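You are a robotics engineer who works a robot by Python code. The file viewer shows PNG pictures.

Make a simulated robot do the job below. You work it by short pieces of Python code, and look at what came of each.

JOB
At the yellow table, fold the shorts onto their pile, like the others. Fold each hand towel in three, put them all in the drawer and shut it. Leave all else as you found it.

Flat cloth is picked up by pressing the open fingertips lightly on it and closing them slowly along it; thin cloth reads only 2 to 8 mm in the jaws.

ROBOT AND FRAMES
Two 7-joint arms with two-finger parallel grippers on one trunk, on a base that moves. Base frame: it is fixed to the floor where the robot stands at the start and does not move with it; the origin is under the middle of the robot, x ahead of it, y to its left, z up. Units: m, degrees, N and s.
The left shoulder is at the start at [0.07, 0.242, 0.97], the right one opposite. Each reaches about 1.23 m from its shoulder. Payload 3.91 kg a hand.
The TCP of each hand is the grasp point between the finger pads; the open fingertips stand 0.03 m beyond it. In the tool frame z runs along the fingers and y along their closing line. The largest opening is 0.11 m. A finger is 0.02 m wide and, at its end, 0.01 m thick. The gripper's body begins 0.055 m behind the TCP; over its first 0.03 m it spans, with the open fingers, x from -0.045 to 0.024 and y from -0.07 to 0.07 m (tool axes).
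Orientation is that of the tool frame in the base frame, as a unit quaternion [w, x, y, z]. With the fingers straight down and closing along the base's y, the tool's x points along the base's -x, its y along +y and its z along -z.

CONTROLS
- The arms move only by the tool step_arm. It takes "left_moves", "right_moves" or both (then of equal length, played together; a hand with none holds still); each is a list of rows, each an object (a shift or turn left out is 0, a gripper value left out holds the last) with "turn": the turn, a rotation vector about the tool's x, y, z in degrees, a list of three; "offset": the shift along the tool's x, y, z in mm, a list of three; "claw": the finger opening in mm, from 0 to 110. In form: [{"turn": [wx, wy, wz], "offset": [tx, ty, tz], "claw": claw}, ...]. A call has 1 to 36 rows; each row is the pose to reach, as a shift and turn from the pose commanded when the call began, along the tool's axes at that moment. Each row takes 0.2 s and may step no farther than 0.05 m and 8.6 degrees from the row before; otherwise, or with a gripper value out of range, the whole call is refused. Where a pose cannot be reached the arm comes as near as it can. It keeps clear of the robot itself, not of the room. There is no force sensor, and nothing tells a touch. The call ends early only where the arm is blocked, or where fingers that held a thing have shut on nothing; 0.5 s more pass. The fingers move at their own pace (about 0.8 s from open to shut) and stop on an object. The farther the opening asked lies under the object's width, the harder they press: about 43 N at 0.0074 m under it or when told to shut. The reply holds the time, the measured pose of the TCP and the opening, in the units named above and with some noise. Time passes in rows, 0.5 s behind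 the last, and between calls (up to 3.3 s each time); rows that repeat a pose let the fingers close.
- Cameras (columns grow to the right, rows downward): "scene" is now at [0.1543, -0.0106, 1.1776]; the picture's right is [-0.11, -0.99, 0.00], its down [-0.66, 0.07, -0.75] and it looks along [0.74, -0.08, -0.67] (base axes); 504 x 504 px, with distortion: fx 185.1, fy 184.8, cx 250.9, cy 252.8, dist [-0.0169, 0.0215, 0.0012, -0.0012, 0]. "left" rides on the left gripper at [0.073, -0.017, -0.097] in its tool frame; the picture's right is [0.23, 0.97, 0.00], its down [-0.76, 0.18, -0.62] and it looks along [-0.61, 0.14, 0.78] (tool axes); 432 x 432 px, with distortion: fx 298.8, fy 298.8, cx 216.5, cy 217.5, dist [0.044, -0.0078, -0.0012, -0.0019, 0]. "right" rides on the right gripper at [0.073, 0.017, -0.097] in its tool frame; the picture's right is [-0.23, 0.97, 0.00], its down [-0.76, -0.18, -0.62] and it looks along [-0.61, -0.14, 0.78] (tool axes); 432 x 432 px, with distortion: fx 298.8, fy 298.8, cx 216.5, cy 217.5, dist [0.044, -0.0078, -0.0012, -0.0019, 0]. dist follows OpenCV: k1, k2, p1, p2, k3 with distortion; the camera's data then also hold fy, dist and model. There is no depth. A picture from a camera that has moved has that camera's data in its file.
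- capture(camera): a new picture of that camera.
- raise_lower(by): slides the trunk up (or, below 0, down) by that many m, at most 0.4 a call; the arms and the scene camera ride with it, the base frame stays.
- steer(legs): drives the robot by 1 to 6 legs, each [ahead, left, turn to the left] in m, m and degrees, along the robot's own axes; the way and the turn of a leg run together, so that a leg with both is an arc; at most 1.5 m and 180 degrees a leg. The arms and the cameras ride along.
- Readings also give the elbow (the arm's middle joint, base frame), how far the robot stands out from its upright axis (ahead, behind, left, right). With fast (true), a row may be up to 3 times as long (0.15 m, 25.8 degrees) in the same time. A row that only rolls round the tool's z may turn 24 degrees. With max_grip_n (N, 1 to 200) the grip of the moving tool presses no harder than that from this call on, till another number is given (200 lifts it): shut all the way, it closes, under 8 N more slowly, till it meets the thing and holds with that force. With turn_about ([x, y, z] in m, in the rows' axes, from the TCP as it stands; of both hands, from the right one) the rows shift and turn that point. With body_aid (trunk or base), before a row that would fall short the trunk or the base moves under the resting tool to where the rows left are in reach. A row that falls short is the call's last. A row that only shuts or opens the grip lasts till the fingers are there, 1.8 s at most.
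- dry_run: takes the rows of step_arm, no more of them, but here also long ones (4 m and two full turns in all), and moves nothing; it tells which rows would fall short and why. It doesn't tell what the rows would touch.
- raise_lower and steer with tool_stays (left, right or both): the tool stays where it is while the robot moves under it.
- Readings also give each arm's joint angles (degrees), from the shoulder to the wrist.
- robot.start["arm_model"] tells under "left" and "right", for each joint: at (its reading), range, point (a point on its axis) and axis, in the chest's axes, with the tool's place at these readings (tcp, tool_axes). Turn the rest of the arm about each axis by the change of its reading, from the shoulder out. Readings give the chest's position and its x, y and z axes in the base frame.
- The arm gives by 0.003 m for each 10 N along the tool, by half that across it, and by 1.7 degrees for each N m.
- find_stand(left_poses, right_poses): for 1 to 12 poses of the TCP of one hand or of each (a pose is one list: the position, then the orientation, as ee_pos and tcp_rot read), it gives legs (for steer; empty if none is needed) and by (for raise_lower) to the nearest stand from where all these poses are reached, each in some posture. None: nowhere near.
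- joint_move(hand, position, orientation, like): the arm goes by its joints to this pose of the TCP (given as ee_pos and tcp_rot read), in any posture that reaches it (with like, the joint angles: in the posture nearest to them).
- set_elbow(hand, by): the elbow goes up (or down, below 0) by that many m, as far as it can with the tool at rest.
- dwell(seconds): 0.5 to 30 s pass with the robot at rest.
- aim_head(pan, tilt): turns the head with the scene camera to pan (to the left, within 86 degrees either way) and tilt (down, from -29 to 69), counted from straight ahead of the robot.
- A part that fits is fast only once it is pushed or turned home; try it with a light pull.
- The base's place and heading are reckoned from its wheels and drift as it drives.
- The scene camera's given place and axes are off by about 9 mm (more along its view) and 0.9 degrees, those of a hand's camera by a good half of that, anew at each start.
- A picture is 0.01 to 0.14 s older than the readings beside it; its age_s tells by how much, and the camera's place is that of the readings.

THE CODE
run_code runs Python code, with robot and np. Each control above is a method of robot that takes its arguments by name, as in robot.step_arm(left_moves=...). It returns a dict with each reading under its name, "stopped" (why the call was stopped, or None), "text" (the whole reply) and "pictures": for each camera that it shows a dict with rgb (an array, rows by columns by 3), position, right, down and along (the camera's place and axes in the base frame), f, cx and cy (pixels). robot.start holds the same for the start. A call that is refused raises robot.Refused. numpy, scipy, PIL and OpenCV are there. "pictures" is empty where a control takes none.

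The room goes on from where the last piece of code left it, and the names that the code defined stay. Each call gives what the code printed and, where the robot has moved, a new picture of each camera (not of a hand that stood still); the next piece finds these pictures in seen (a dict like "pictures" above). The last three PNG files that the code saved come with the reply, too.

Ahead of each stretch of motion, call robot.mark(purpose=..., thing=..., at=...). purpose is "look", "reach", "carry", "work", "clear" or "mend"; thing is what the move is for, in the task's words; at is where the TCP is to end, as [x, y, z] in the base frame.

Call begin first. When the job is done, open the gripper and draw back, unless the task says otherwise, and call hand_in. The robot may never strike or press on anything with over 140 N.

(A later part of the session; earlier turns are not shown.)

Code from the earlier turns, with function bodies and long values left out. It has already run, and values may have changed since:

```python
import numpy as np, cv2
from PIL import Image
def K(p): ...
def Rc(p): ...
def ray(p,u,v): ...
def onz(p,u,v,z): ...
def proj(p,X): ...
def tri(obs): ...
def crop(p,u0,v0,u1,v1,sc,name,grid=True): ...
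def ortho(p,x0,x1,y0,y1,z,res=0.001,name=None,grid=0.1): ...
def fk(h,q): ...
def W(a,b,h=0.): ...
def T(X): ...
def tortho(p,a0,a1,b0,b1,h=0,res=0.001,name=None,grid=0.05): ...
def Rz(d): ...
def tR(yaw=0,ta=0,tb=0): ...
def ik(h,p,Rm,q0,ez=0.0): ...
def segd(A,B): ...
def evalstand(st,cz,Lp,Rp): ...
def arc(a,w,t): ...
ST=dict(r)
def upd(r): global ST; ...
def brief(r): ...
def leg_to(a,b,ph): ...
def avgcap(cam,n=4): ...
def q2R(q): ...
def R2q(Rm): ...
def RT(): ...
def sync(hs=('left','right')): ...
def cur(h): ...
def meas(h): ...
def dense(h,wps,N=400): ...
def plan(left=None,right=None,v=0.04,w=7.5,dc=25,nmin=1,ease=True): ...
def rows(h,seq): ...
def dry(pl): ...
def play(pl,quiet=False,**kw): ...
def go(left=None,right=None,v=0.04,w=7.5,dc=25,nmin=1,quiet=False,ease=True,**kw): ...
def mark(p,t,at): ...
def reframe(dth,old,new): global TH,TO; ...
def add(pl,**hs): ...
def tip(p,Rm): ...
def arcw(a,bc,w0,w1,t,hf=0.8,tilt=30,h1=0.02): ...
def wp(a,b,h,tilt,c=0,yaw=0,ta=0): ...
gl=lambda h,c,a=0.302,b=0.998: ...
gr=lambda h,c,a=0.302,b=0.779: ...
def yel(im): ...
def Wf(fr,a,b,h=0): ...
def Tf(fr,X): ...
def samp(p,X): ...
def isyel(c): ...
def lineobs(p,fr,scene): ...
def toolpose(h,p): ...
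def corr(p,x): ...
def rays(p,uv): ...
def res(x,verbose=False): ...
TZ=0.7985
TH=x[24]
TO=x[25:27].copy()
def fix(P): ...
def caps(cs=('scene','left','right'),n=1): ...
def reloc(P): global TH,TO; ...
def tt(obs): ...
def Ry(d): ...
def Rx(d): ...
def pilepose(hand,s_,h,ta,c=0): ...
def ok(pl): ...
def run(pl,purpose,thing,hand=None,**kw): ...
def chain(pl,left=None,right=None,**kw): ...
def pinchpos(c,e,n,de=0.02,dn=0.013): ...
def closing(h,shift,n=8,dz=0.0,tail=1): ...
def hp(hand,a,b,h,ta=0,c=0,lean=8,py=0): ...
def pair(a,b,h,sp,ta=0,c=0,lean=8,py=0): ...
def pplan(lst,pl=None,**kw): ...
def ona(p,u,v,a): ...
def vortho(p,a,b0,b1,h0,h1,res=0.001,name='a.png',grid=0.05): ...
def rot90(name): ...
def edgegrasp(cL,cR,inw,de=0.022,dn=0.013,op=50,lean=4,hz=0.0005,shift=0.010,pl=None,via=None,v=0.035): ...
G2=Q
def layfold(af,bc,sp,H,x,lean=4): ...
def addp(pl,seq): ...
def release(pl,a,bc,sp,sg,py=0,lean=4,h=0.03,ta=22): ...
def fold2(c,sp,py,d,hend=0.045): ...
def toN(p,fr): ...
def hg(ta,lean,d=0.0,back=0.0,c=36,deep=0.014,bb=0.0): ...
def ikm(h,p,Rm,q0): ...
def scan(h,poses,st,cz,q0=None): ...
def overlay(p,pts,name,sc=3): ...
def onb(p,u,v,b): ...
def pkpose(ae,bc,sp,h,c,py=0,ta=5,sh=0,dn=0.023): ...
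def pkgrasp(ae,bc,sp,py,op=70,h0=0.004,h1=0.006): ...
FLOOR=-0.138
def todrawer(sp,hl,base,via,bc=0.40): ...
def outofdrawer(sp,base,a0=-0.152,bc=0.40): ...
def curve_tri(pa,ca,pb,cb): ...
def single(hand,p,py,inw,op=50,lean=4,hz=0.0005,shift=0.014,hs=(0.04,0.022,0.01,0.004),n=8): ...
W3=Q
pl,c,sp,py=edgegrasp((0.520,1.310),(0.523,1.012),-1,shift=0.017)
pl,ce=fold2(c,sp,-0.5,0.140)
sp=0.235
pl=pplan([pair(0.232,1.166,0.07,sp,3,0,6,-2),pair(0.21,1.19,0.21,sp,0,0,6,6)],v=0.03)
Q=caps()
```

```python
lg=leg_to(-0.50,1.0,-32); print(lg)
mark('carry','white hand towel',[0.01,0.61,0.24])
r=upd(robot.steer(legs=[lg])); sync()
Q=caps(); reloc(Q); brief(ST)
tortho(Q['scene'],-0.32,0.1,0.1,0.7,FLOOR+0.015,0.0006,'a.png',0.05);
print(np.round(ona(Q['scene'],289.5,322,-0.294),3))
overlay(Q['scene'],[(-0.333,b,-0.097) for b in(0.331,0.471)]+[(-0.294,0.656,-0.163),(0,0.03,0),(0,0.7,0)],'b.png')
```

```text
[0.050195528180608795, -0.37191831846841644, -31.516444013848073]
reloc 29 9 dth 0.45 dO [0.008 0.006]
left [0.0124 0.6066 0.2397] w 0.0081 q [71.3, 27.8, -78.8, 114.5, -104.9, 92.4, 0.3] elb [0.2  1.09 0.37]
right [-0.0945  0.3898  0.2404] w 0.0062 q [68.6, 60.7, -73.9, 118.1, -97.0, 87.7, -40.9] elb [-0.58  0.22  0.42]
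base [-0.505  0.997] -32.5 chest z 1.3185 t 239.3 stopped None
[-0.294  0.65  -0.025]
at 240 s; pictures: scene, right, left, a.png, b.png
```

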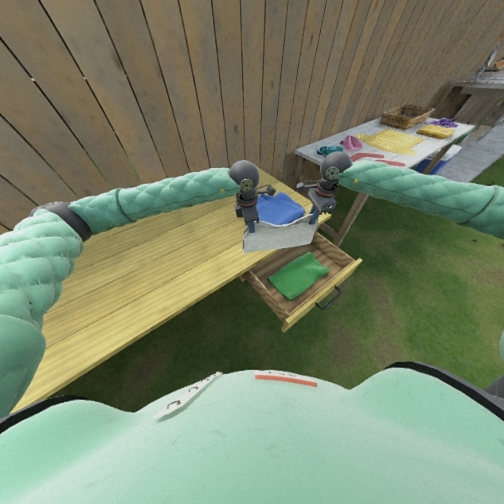

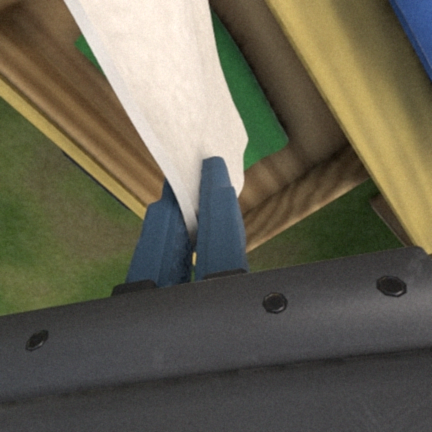

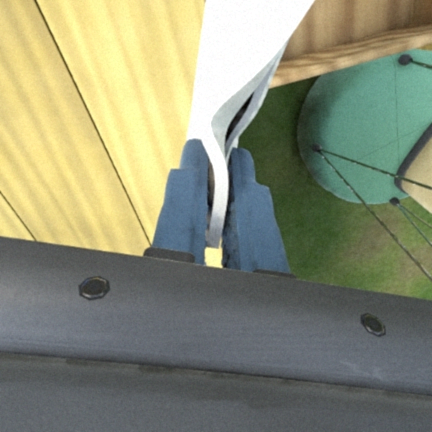

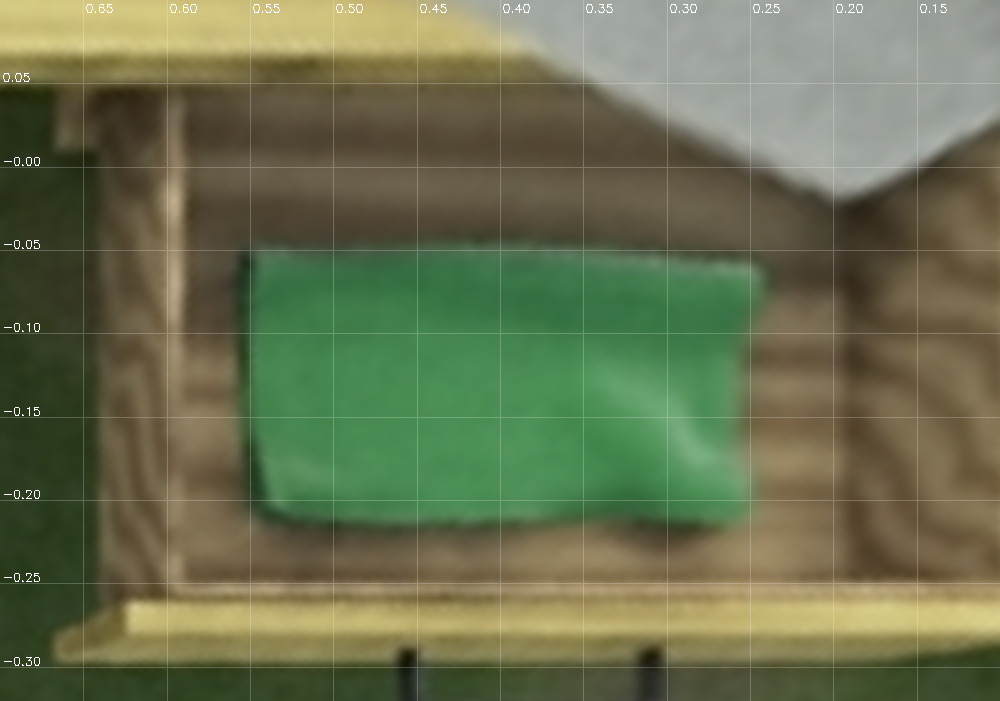

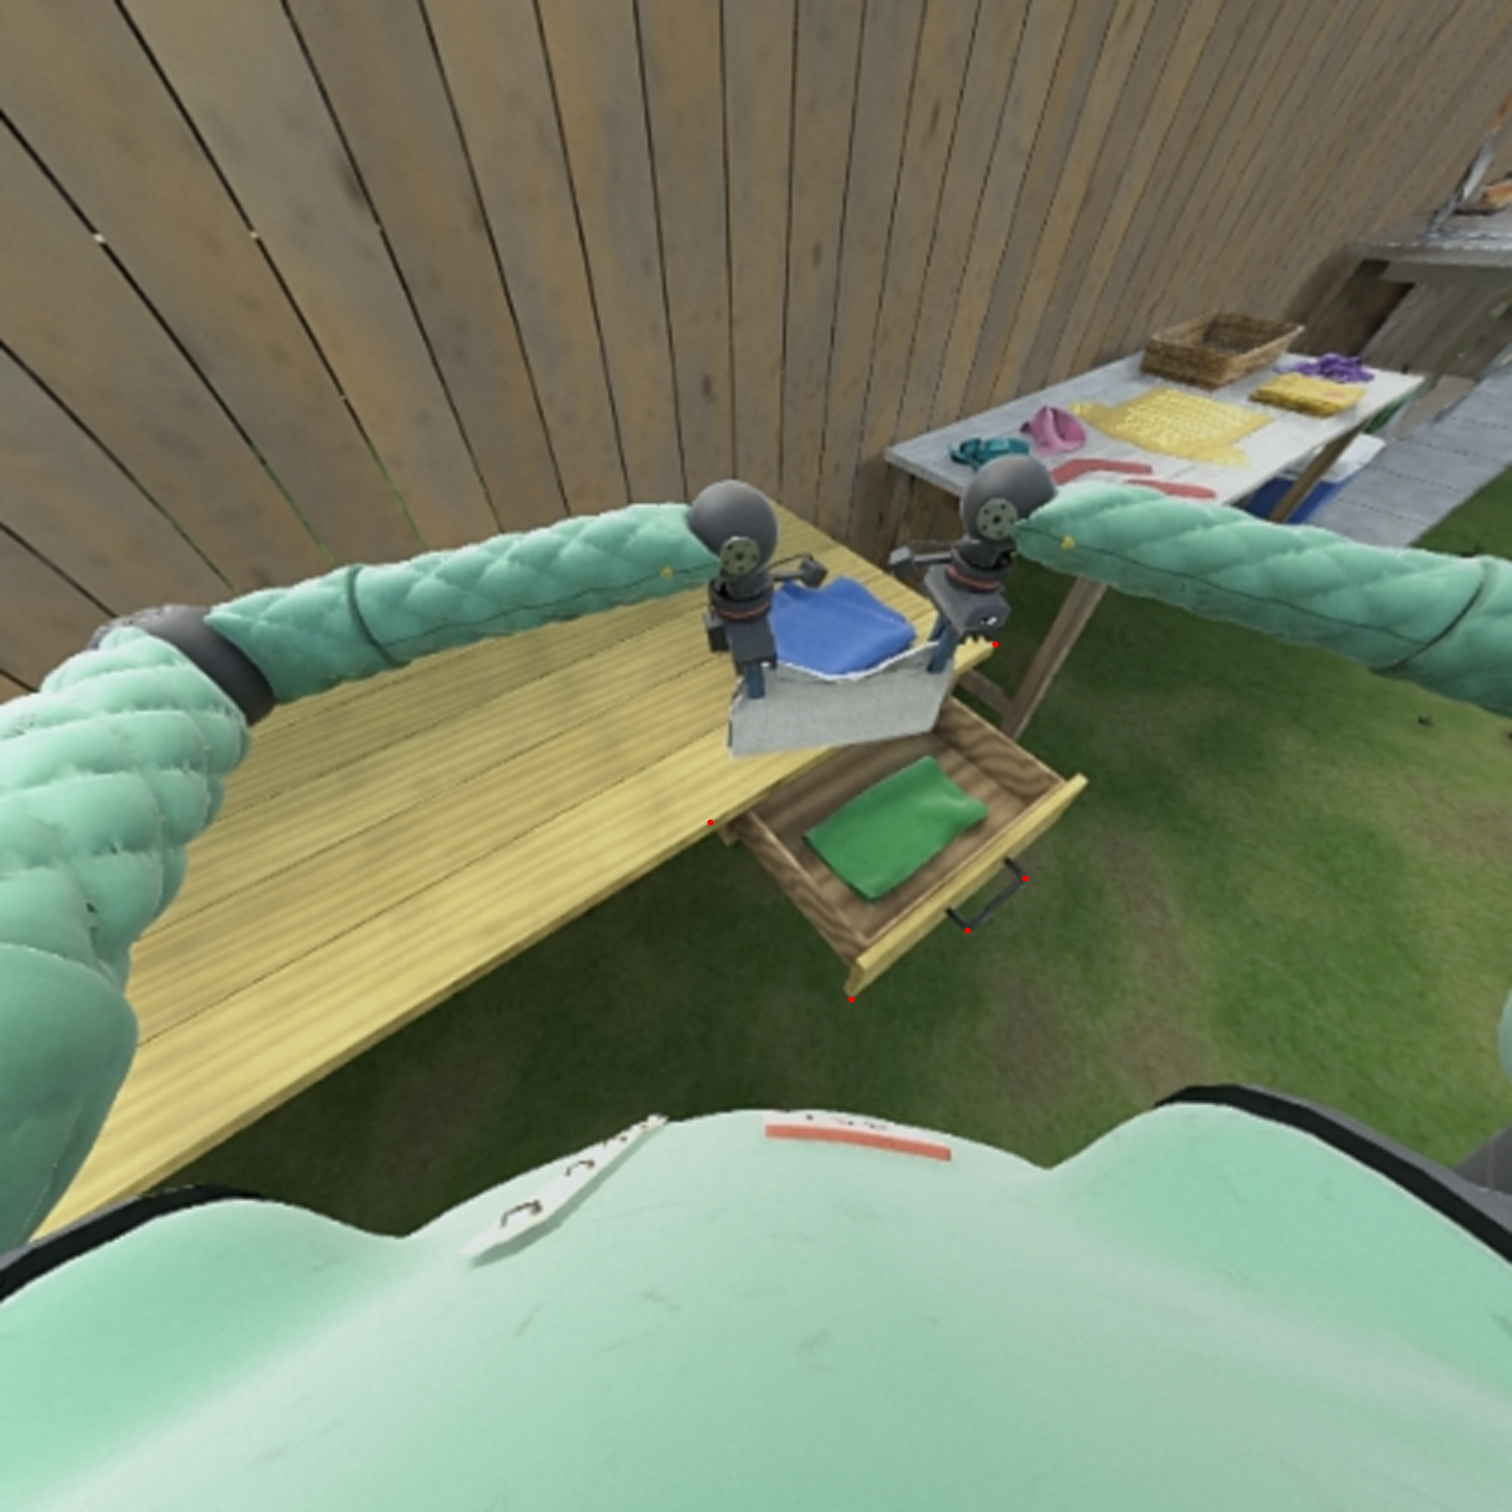

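```python
def todrawer(sp,hl,base,via,bc=0.40):
    z=FLOOR+base
    lst=via+[pair(-0.075,bc,max(0.13,z+hl+0.08),sp,0,0,6),pair(-0.062,bc,z+hl+0.03,sp,0,0,6),pair(-0.056,bc,z+hl,sp,2,0,6),pair(-0.102,bc,z+hl*0.63,sp,8,0,6),pair(-0.155,bc,z+0.034,sp,15,0,6)]
    p1=pplan(lst[:-3],v=0.042); return pplan(lst[-3:],p1,v=0.022,ease=False)
pl=todrawer(sp,0.122,0.02,[])
run(pl,'carry','white hand towel')
Q=caps(); tortho(Q['scene'],-0.32,0.1,0.1,0.7,FLOOR+0.03,0.0006,'a.png',0.05);
```

```text
left [-0.1638  0.5195 -0.0546] w 0.0081 q [55.3, 6.9, -99.0, 99.0, -142.1, 88.6, 39.6] elb [0.07 0.95 0.21]
right [-0.1641  0.278  -0.0546] w 0.0062 q [47.1, 65.4, -79.0, 101.5, -109.1, 51.0, -86.2] elb [-0.67  0.25  0.35]
base [-0.505  0.998] -32.4 chest z 1.319 t 244.4 stopped None
at 244 s; pictures: scene, right, left, a.png
```

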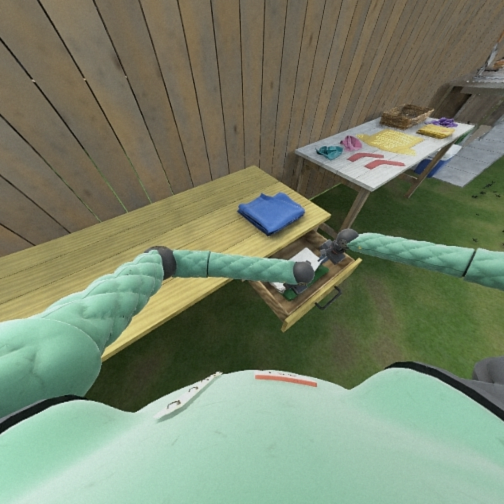

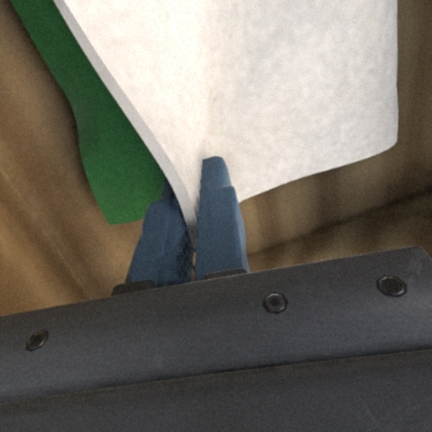

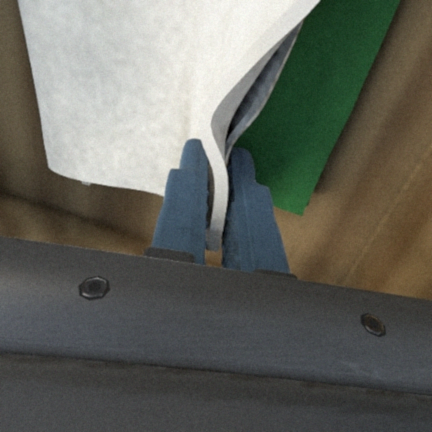

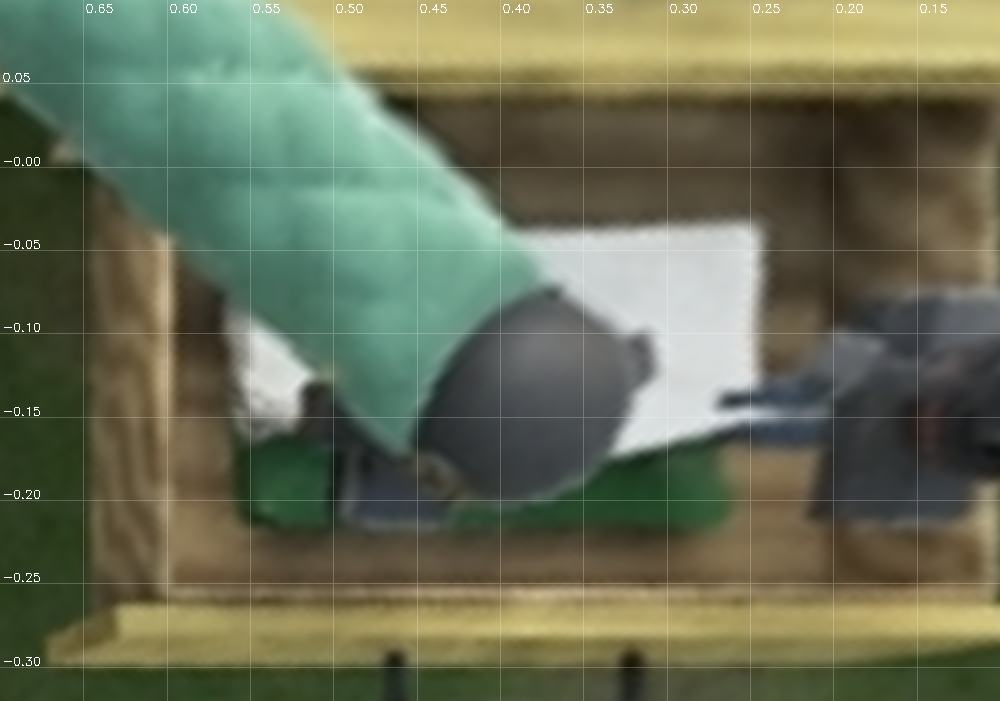

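```python
z=FLOOR+0.02
pl=addp({},[pair(-0.162,0.403,z+0.035,sp,15,0,6),pair(-0.168,0.405,z+0.036,sp,15,0,6)]+[pair(-0.168+d,0.405,z+h,sp,t,c,6) for d,h,t,c in[(-0.003,0.038,15,22),(-0.010,0.046,15,42),(-0.023,0.06,15,56),(-0.036,0.082,14,60),(-0.042,0.11,10,60)]])
chain(pl,left=[hp('left',-0.12,0.56,0.11,4,55,6,-5),hp('left',0.13,0.83,0.27,0,50,0,-32)],right=[hp('right',-0.14,0.30,0.11,4,55,6,-5),hp('right',-0.03,0.50,0.27,0,50,0,-32)],v=0.047)
run(pl,'clear','white hand towel')
Q=caps(); tortho(Q['scene'],-0.32,0.1,0.1,0.7,FLOOR+0.035,0.0006,'a.png',0.05); crop(Q['scene'],240,220,380,340,8,'b.png')
```

```text
left [0.1302 0.8302 0.2991] w 0.0502 q [73.3, 53.4, -73.6, 125.4, -96.7, 97.7, -19.4] elb [0.19 1.33 0.43]
right [-0.0299  0.5004  0.3006] w 0.0499 q [73.1, 46.9, -72.5, 119.5, -98.3, 99.9, -20.4] elb [-0.45  0.23  0.42]
base [-0.505  0.998] -32.4 chest z 1.3184 t 249.6 stopped None
at 250 s; pictures: scene, right, left, a.png, b.png
```

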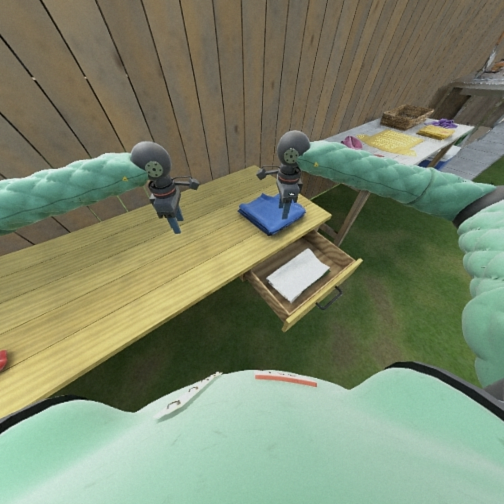

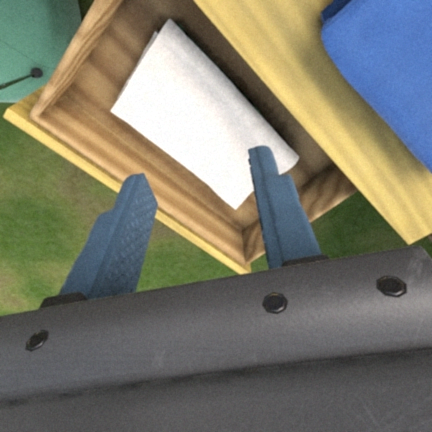

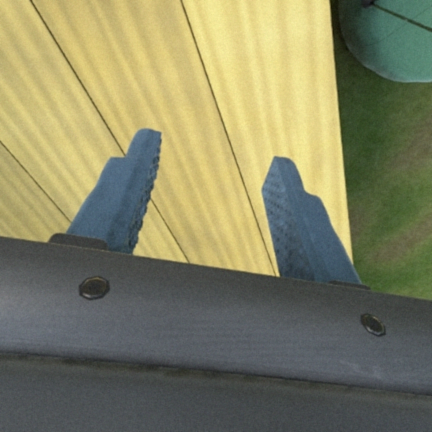

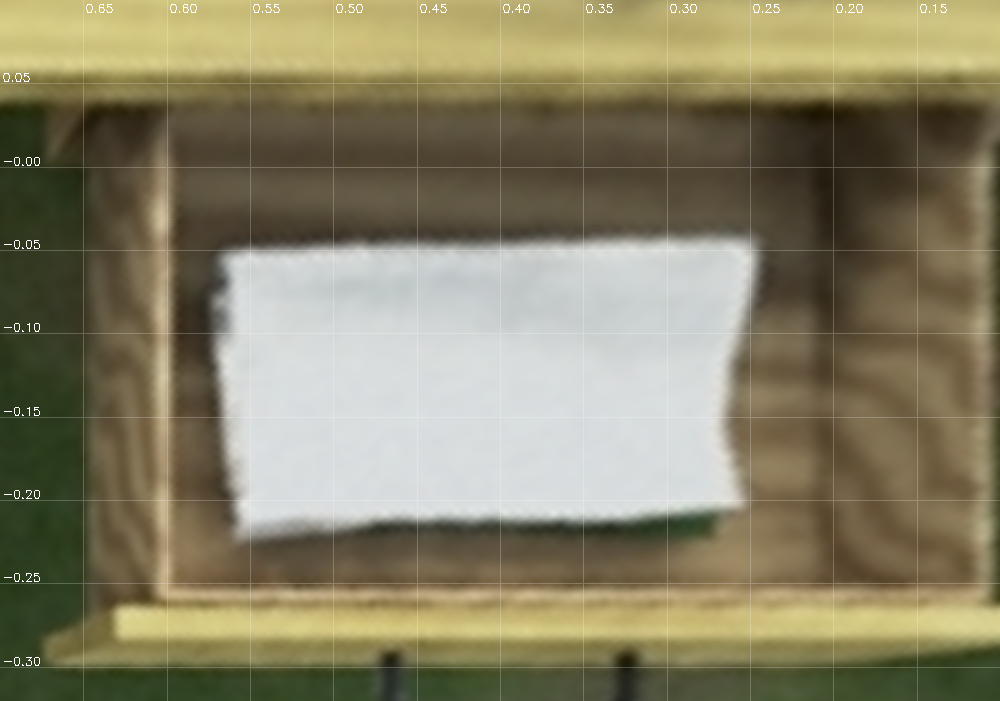

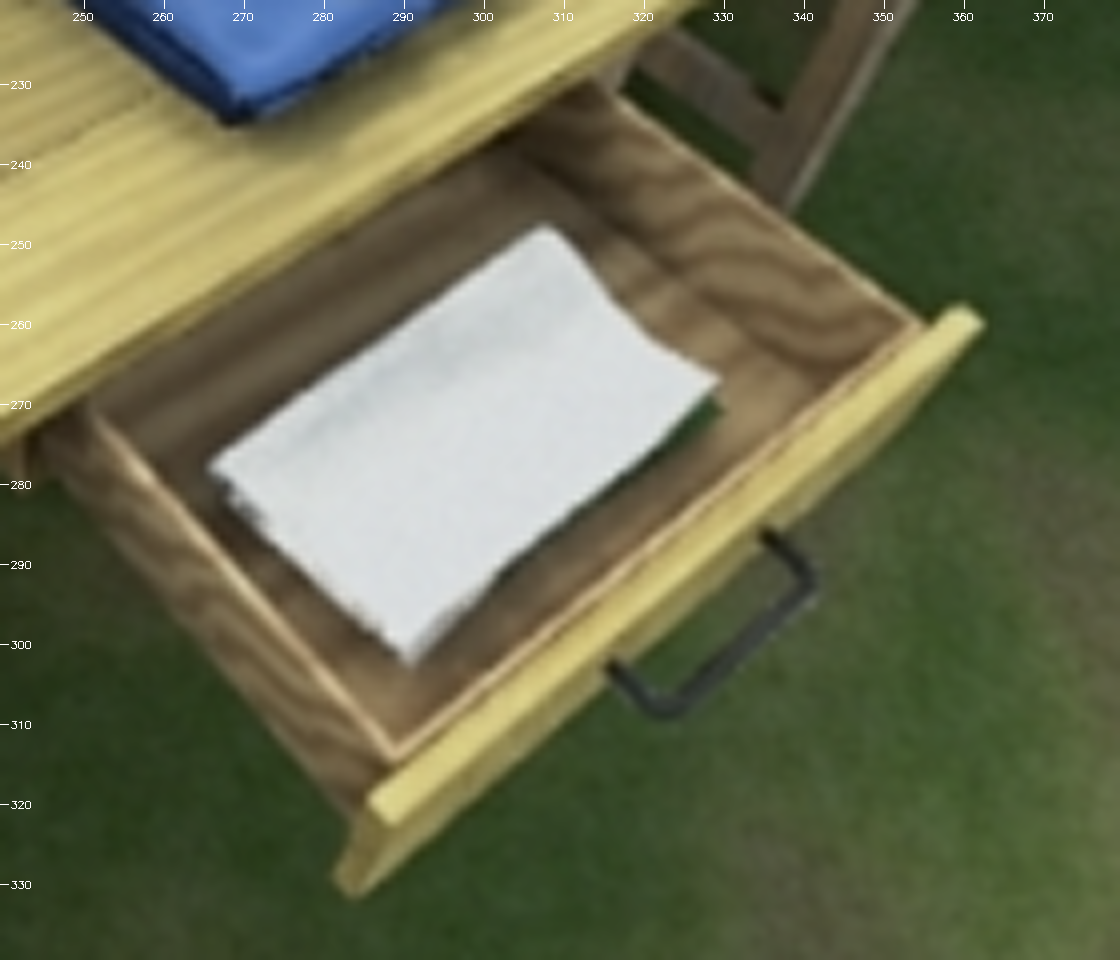

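```python
print(tt([(Q['scene'],290.7,302.7),(Q['right'],110,110)]),tt([(Q['scene'],329.8,267),(Q['right'],235.5,209)]),tt([(Q['scene'],265.5,277.7),(Q['right'],168,18)]),tt([(Q['scene'],307.7,247.5),(Q['right'],299,158)]))
lg=leg_to(-0.45,1.36,0); print(lg)
mark('reach','red hand towel',[0.18,1.55,0.30])
r=upd(robot.steer(legs=[lg])); sync()
Q=caps(n=3); reloc(Q); brief(ST); RD0=Q
crop(Q['left'],100,0,340,240,5,'a.png'); crop(Q['scene'],145,240,230,295,14,'b.png')
tortho(Q['left'],0.04,0.32,1.42,1.80,0.03,0.0004,'c.png',0.02);
```

```text
(array([-0.22 ,  0.551, -0.119]), [array([ 0., -0.]), array([-0. , -0.1])]) (array([-0.207,  0.259, -0.097]), [array([ 0., -0.]), array([-0., -0.])]) (array([-0.048,  0.562, -0.112]), [array([ 0.3, -0. ]), array([-0.2, -1.1])]) (array([-0.047,  0.258, -0.094]), [array([-0.4,  0.2]), array([0.5, 1.4])])
[-0.048952472339554826, 0.3681439713302192, 32.42964455688362]
reloc 77 17 dth 0.44 dO [ 0.009  -0.0057]
left [0.1727 1.5711 0.2997] w 0.0502 q [73.3, 53.3, -73.6, 125.4, -96.6, 97.7, -19.3] elb [-0.05  2.02  0.43]
right [0.2183 1.2074 0.2998] w 0.0499 q [73.1, 47.0, -72.5, 119.5, -98.3, 99.9, -20.4] elb [0.01 0.76 0.42]
base [-0.446  1.365] 0.5 chest z 1.3183 t 252.4 stopped None
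at 252 s; pictures: scene, right, left, a.png, b.png, c.png
```

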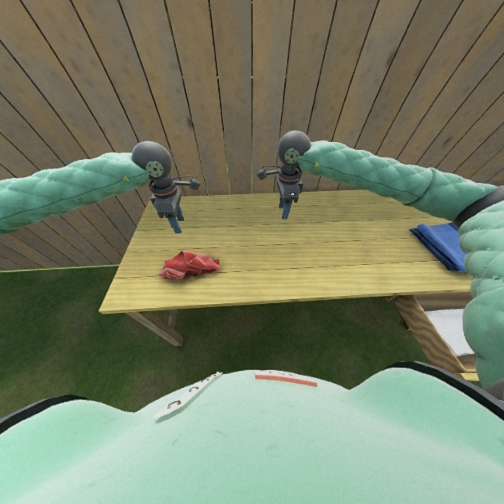

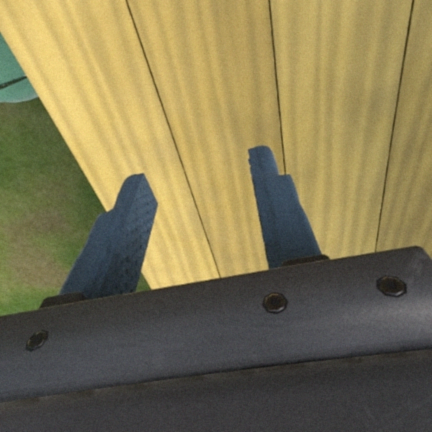

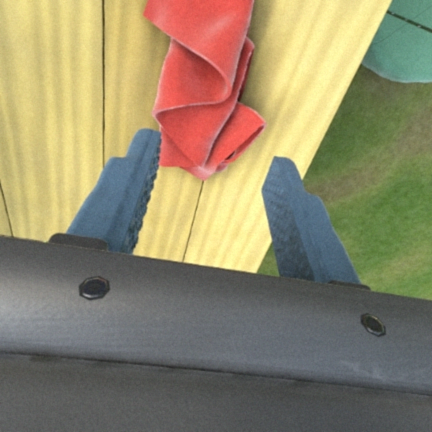

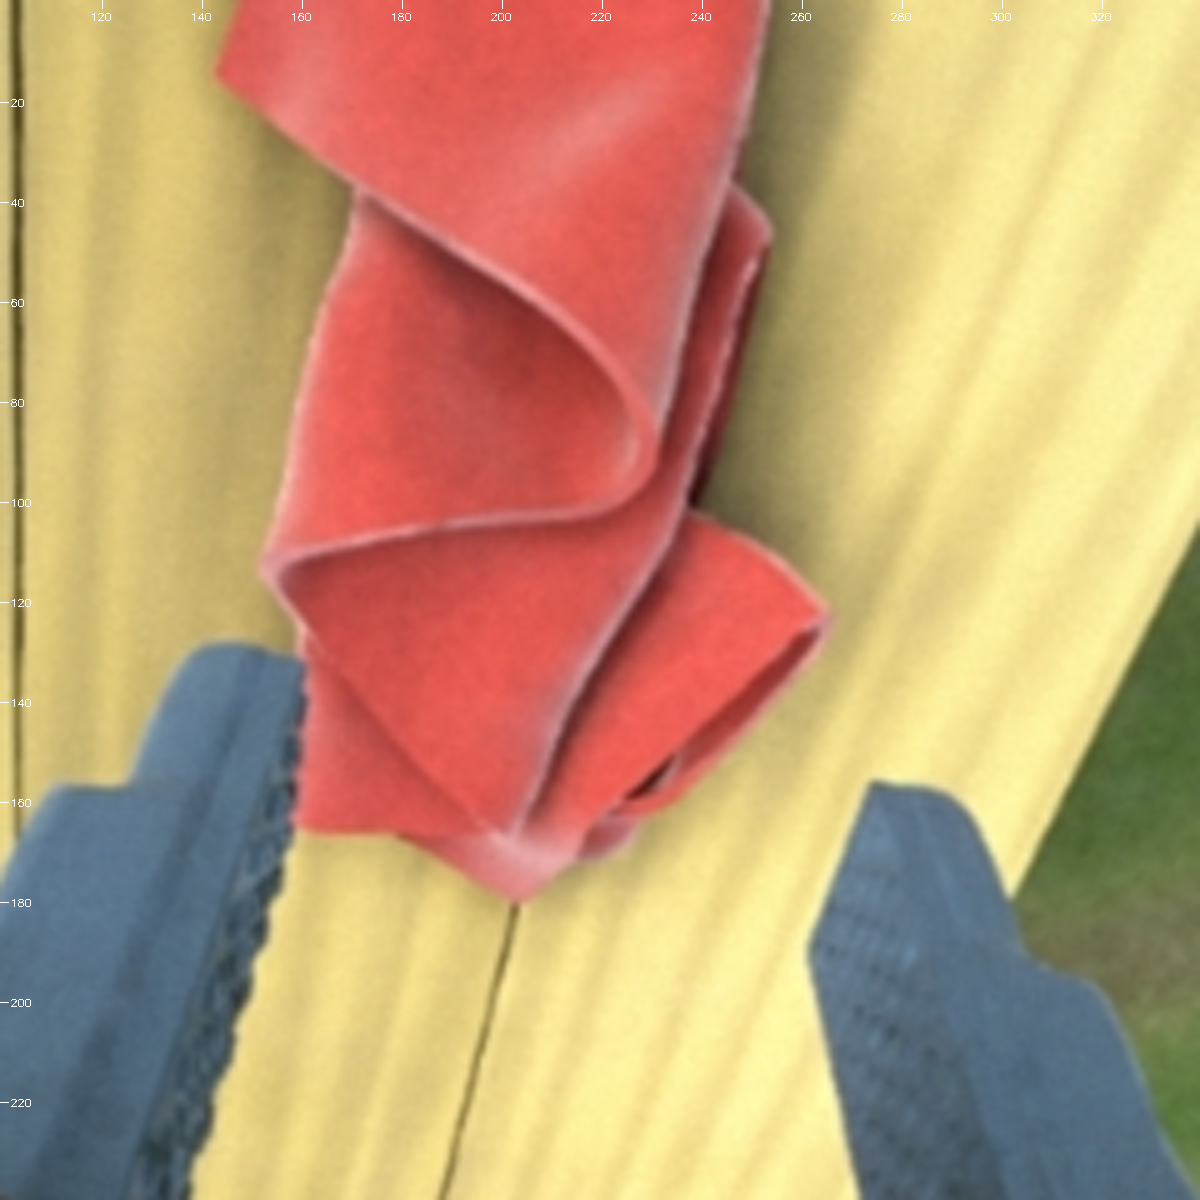

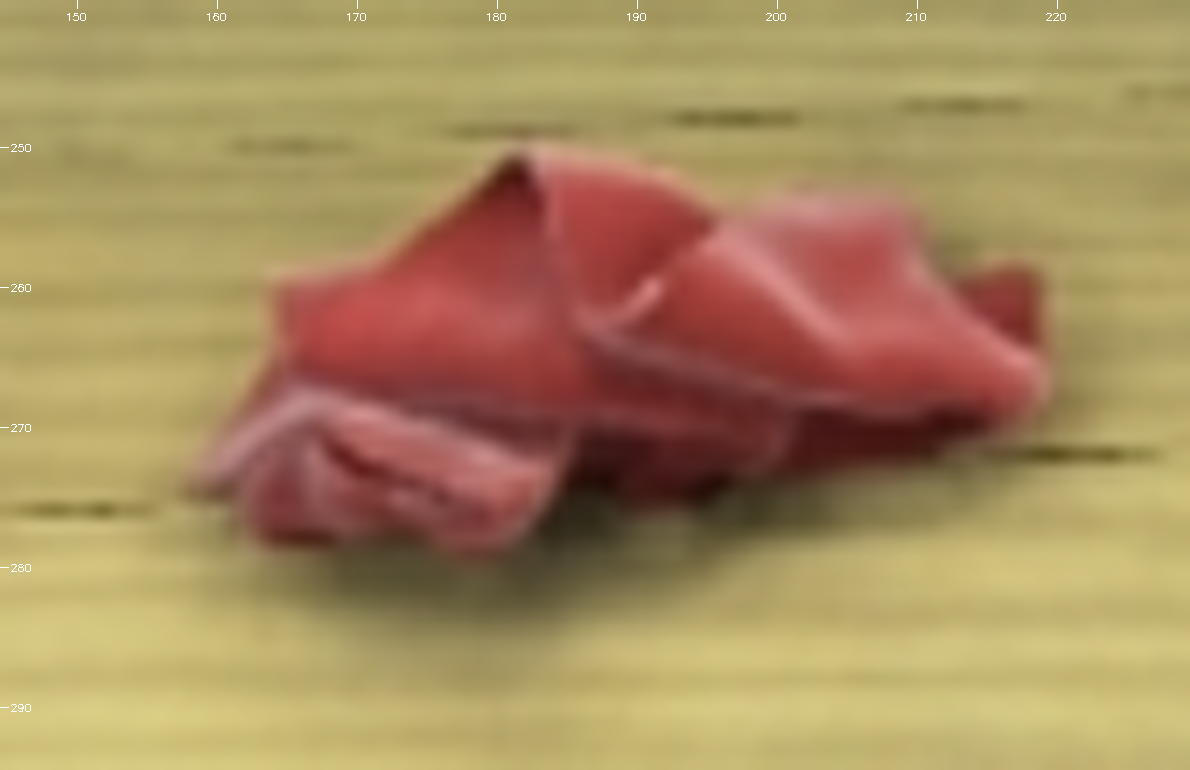

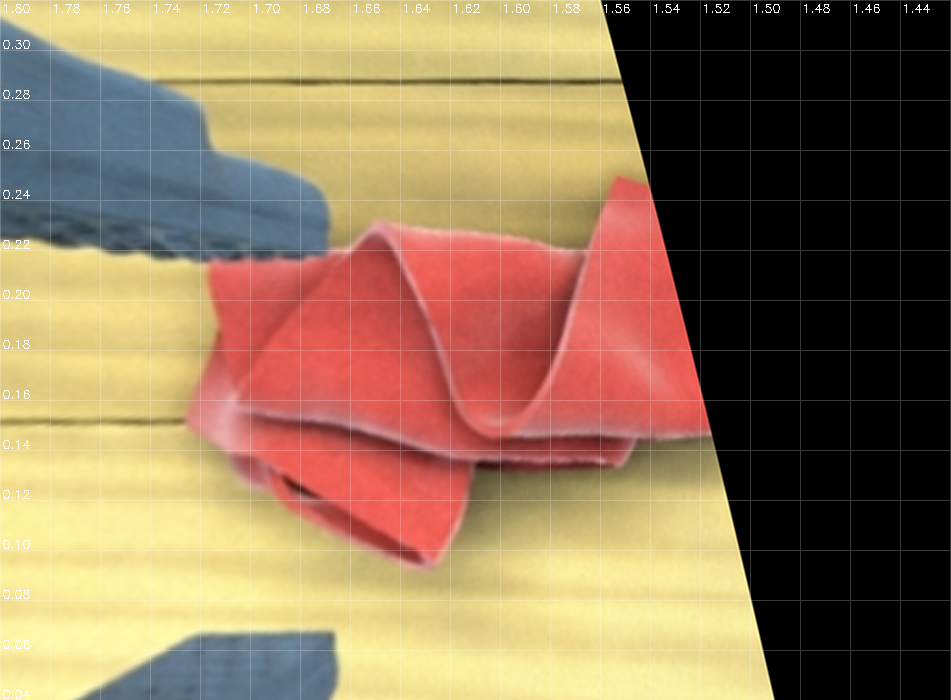

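```python
print('K',tt([(RD0['left'],143,13.5),(toN(W3['right'],(TH-np.radians(0.89),TO[0]-0.017,TO[1]-0.0003)),217,218.5)]))
pl=plan(left=[hp('left',0.29,1.53,0.17,-25,44,3,-8),hp('left',0.295,1.525,0.085,-45,40,3,-12)],v=0.04)
run(pl,'reach','red hand towel')
Q=caps(n=3); RD1=Q
crop(Q['left'],60,0,432,300,3,'a.png'); crop(G2['left'],290,215,370,295,12,'b.png')
```

```text
K (array([0.252, 1.555, 0.017]), [array([-0. ,  0.3]), array([ 0.4, -0.1])])
left [0.3163 1.5242 0.1065] w 0.04 q [80.0, 27.9, -104.0, 75.4, -65.8, 104.5, -53.6] elb [0.1  1.83 0.43]
right [0.2177 1.2068 0.3   ] w 0.0499 q [73.1, 47.1, -72.5, 119.8, -98.3, 99.9, -20.3] elb [0.01 0.76 0.42]
base [-0.446  1.365] 0.4 chest z 1.3181 t 255.5 stopped None
at 256 s; pictures: scene, left, a.png, b.png
```

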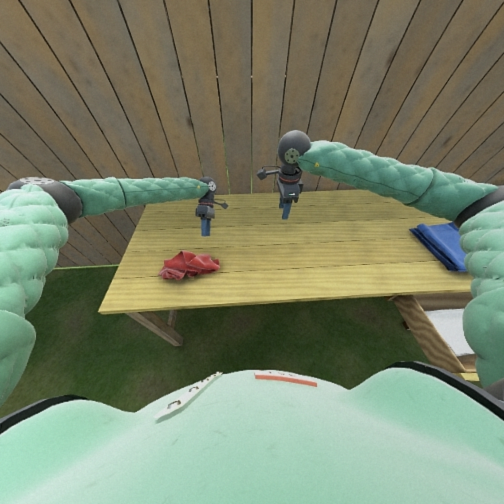

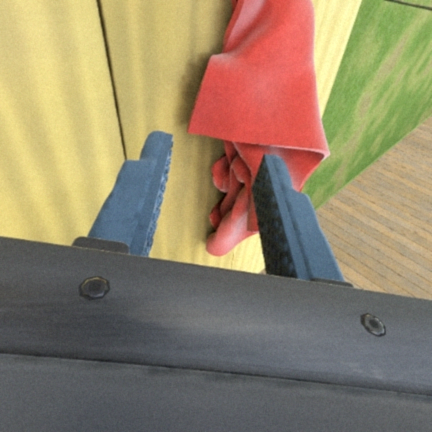

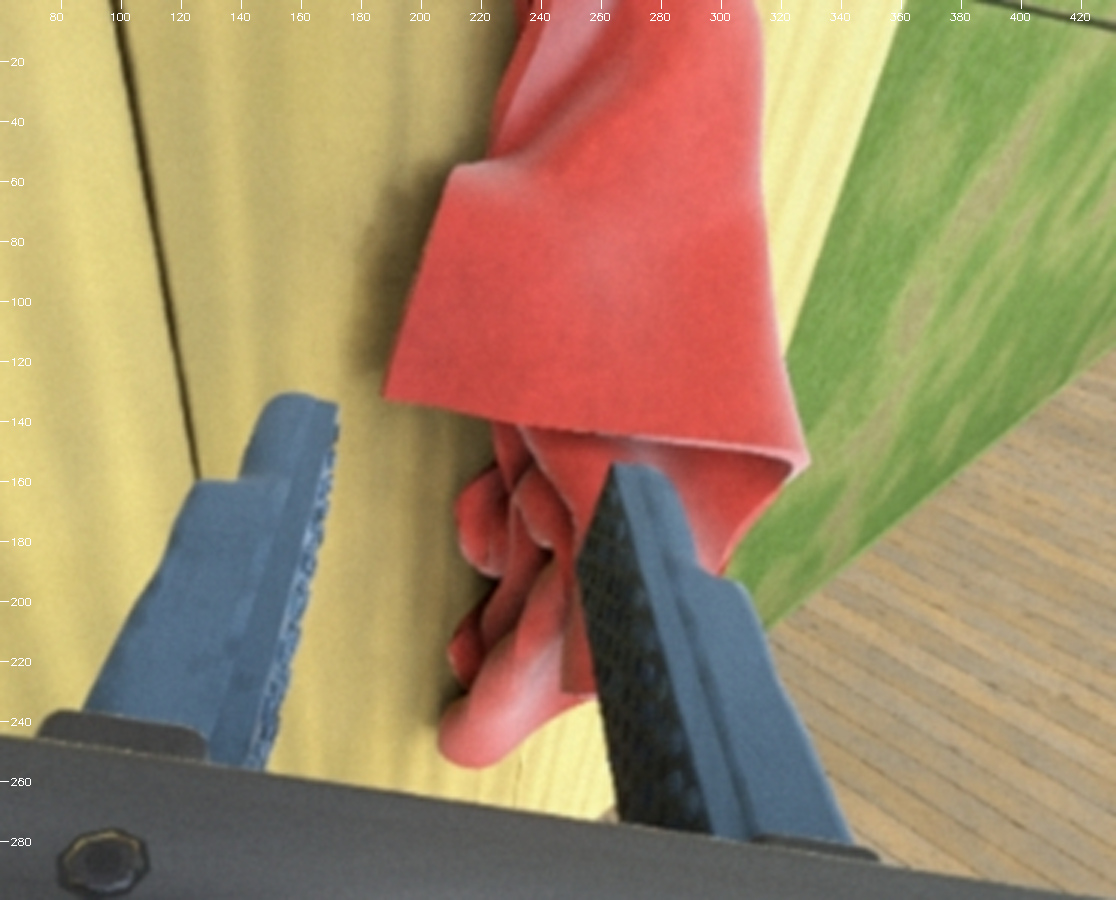

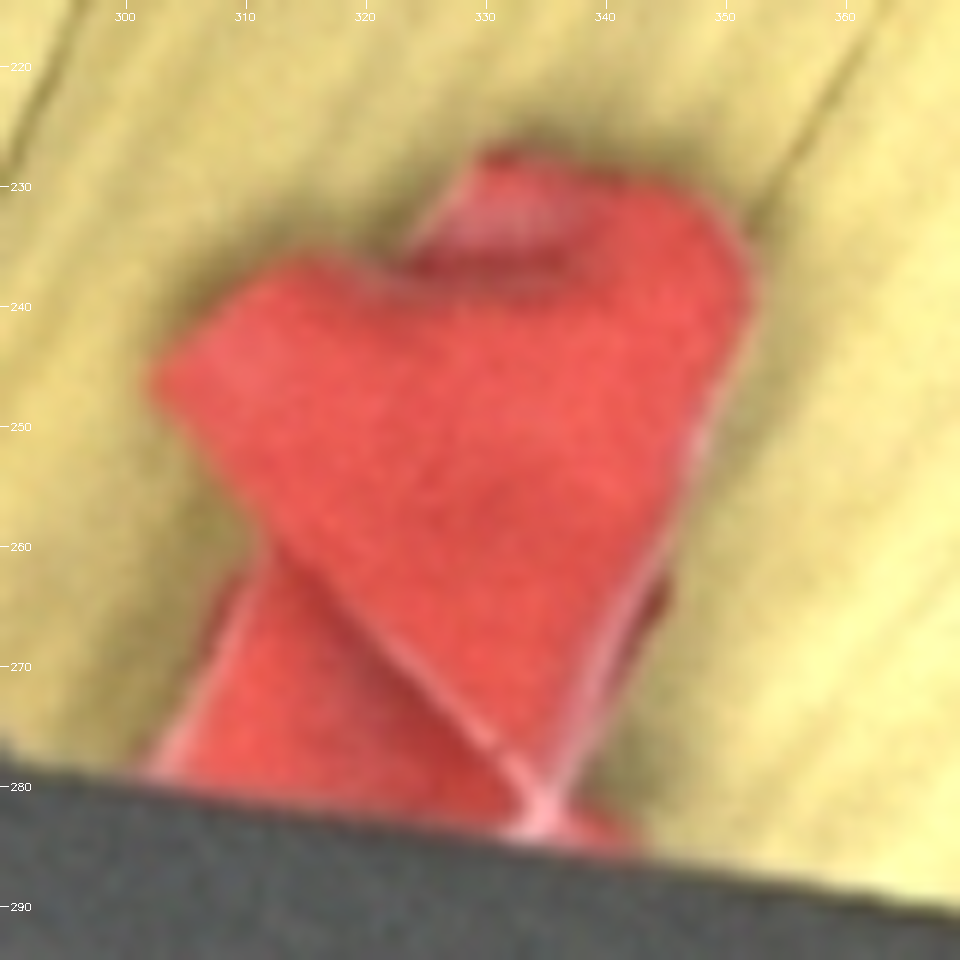

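```python
print('K',tt([(RD0['left'],143,13.5),(RD1['left'],187.5,132.5)]))
print('K2',tt([(G2['left'],315,236),(RD1['left'],211,55)]))
print('zig',tt([(RD0['left'],231,90),(RD0['scene'],186.3,262.5)]),'peak',tt([(RD0['left'],153,112),(RD1['left'],328,154),(RD0['scene'],182,250.5)]))
for h in(0.004,0.012): print(h,[np.round(T(onz(RD1['left'],*uv,TZ+h)),3) for uv in[(232,2),(222,50),(224,141),(225,153),(212,170)]])
print(curve_tri(RD0['left'],[(152,22),(162,30),(171,37),(190,48)],RD1['left'],[(187.5,132.5),(224,140),(260,143.5),(300,147),(326,152)]))
```

```text
K (array([0.252, 1.555, 0.017]), [array([-0.4,  0.6]), array([ 0.3, -1. ])])
K2 (array([0.244, 1.499, 0.023]), [array([-0.2,  2.8]), array([ -6.2, -12.6])])
zig (array([0.151, 1.591, 0.082]), [array([-0.5,  4.9]), array([ 1.1, -0. ])]) peak (array([0.2  , 1.596, 0.106]), [array([ 26.2, -17. ]), array([-11.8,  52.6]), array([ 4.4, -0.8])])
0.004 [array([0.203, 1.485, 0.004]), array([0.209, 1.512, 0.004]), array([0.197, 1.588, 0.004]), array([0.194, 1.602, 0.004]), array([0.21 , 1.614, 0.004])]
0.012 [array([0.212, 1.484, 0.012]), array([0.218, 1.509, 0.012]), array([0.206, 1.581, 0.012]), array([0.203, 1.594, 0.012]), array([0.219, 1.606, 0.012])]
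[[0.239 1.556 0.037 0.   ]
 [0.228 1.56  0.04  0.   ]
 [0.219 1.563 0.042 0.   ]
 [0.198 1.564 0.062 0.1  ]]
at 256 s; pictures: none, as the robot has not moved
```

```python
pl=plan(left=[hp('left',0.262,1.53,0.075,-20,50,3,-14),hp('left',0.248,1.535,0.04,-5,50,3,-15)],v=0.03)
seq=[hp('left',0.247,1.535,h,-3,50,3,-15) for h in(0.022,0.01,0.003,0.0,0.0)]
seq+=[hp('left',0.247-0.004*min(i,8)/8,1.535+0.001*i/8,0.0,-3,50*max(0,1-i/8),3,-15) for i in range(1,10)]
add(pl,left=seq)
run(pl,'reach','red hand towel')
```

```text
left [0.2457 1.5396 0.035 ] w 0.0037 q [77.4, 43.0, -105.9, 104.7, -102.0, 68.2, -41.2] elb [0.02 1.95 0.42]
right [0.2177 1.2073 0.3002] w 0.0499 q [73.1, 47.0, -72.5, 119.5, -98.3, 99.9, -20.5] elb [0.01 0.76 0.42]
base [-0.446  1.365] 0.4 chest z 1.3183 t 260.2 stopped None
at 260 s; pictures: scene, left
```

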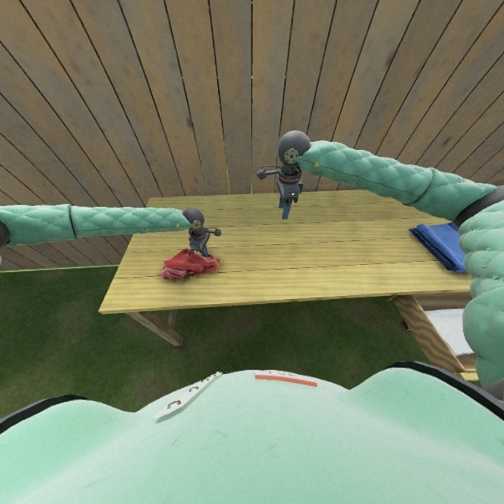

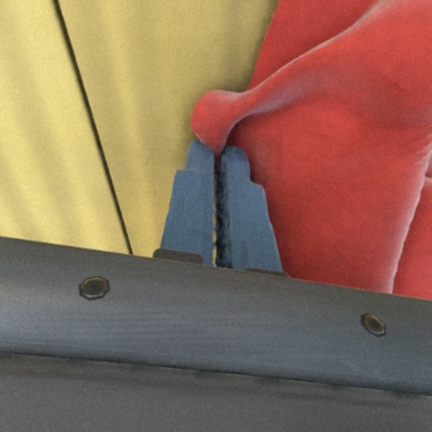

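```python
pl=plan(left=[hp('left',0.25,1.54,0.10,0,0,3,-12),hp('left',0.31,1.50,0.38,6,0,3,-5),hp('left',0.40,1.44,0.63,18,0,3,0)],
        right=[hp('right',0.23,1.17,0.28,0,55,0,0),hp('right',0.25,1.13,0.30,0,58,0,0),hp('right',0.27,1.10,0.32,0,60,0,0)],v=0.04)
run(pl,'carry','red hand towel')
Q=caps(n=3); RD2=Q; vortho(Q['scene'],0.40,1.2,1.65,0,0.7,0.0007); crop(Q['scene'],170,50,280,250,6,'b.png')
```

```text
left [0.3899 1.4448 0.6579] w 0.0034 q [113.1, 31.7, -87.0, 90.9, -84.4, 92.4, -30.7] elb [0.06 1.86 0.71]
right [0.2692 1.1015 0.3506] w 0.0589 q [75.8, 54.1, -69.0, 113.5, -94.4, 101.8, -32.1] elb [-0.03  0.71  0.45]
base [-0.446  1.365] 0.4 chest z 1.3181 t 265.0 stopped None
at 269 s; pictures: scene, right, left, a.png, b.png
```

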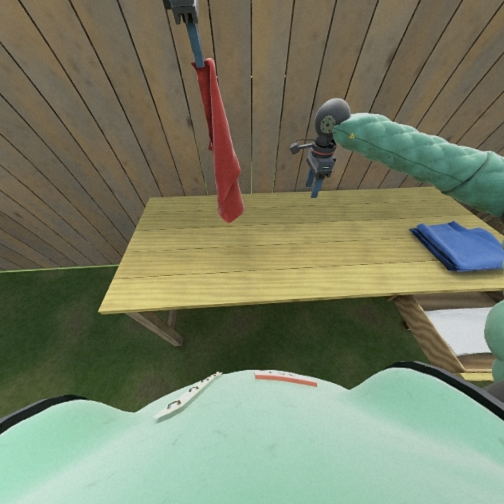

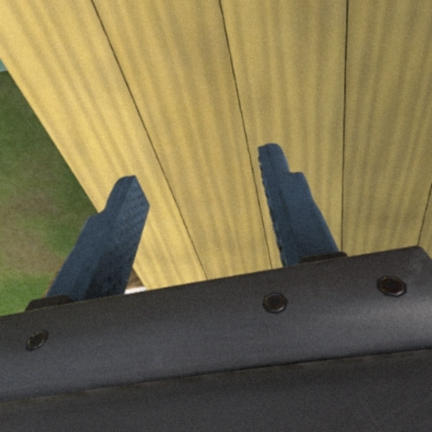

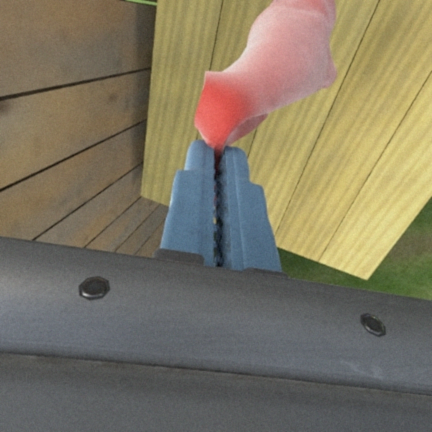

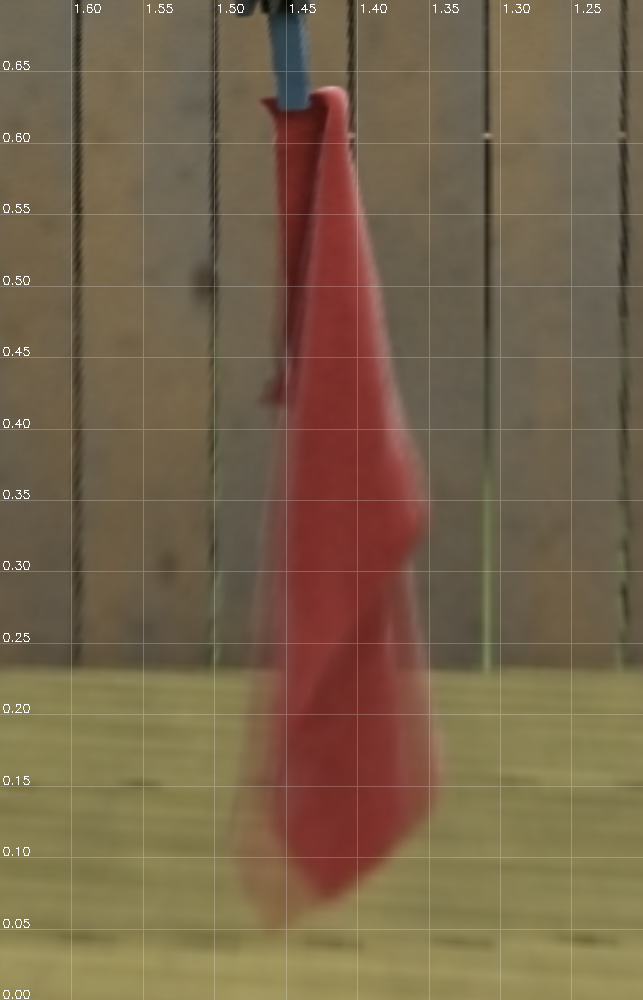

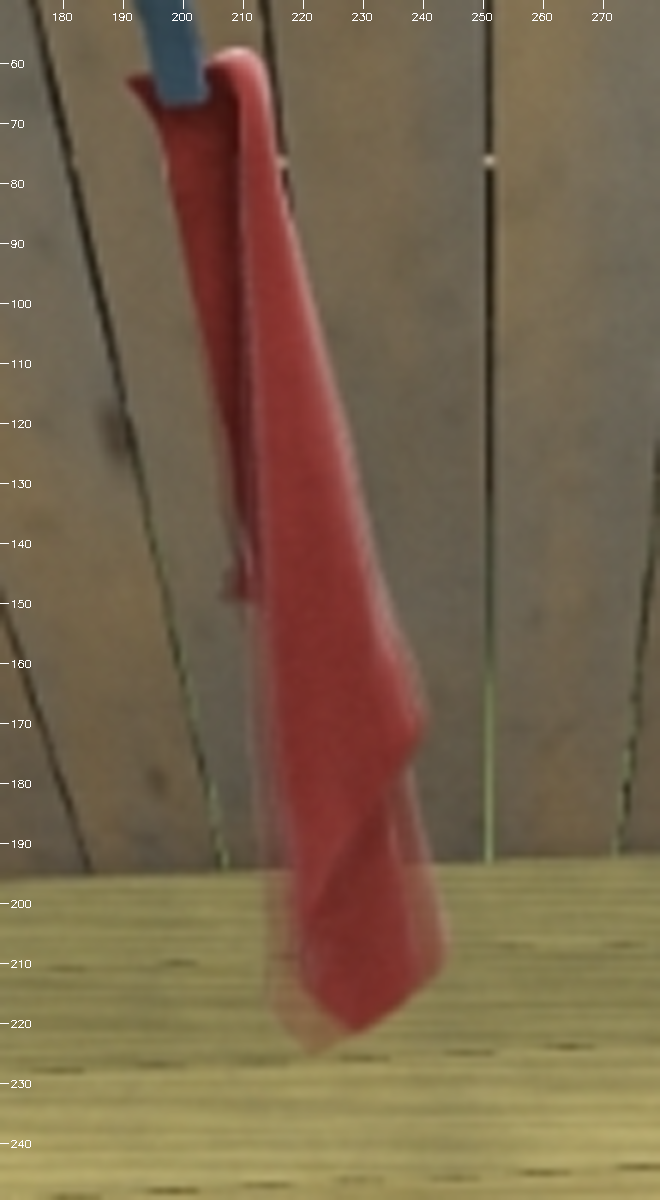

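```python
ims=[]
for i in range(4):
    p=fix({'scene':robot.capture(camera='scene')['pictures']['scene']})['scene']
    im=p['rgb'][50:235,180:260].astype(float); im=np.clip((im/255)**0.75*300,0,255).astype(np.uint8)
    ims.append(cv2.resize(im,None,fx=5,fy=5,interpolation=cv2.INTER_CUBIC))
Image.fromarray(np.hstack(ims)).save('a.png'); RS=p
Lq=caps(('left',))['left']; crop(Lq,150,0,380,220,5,'b.png')
```

```text
at 269 s; pictures: a.png, b.png
```

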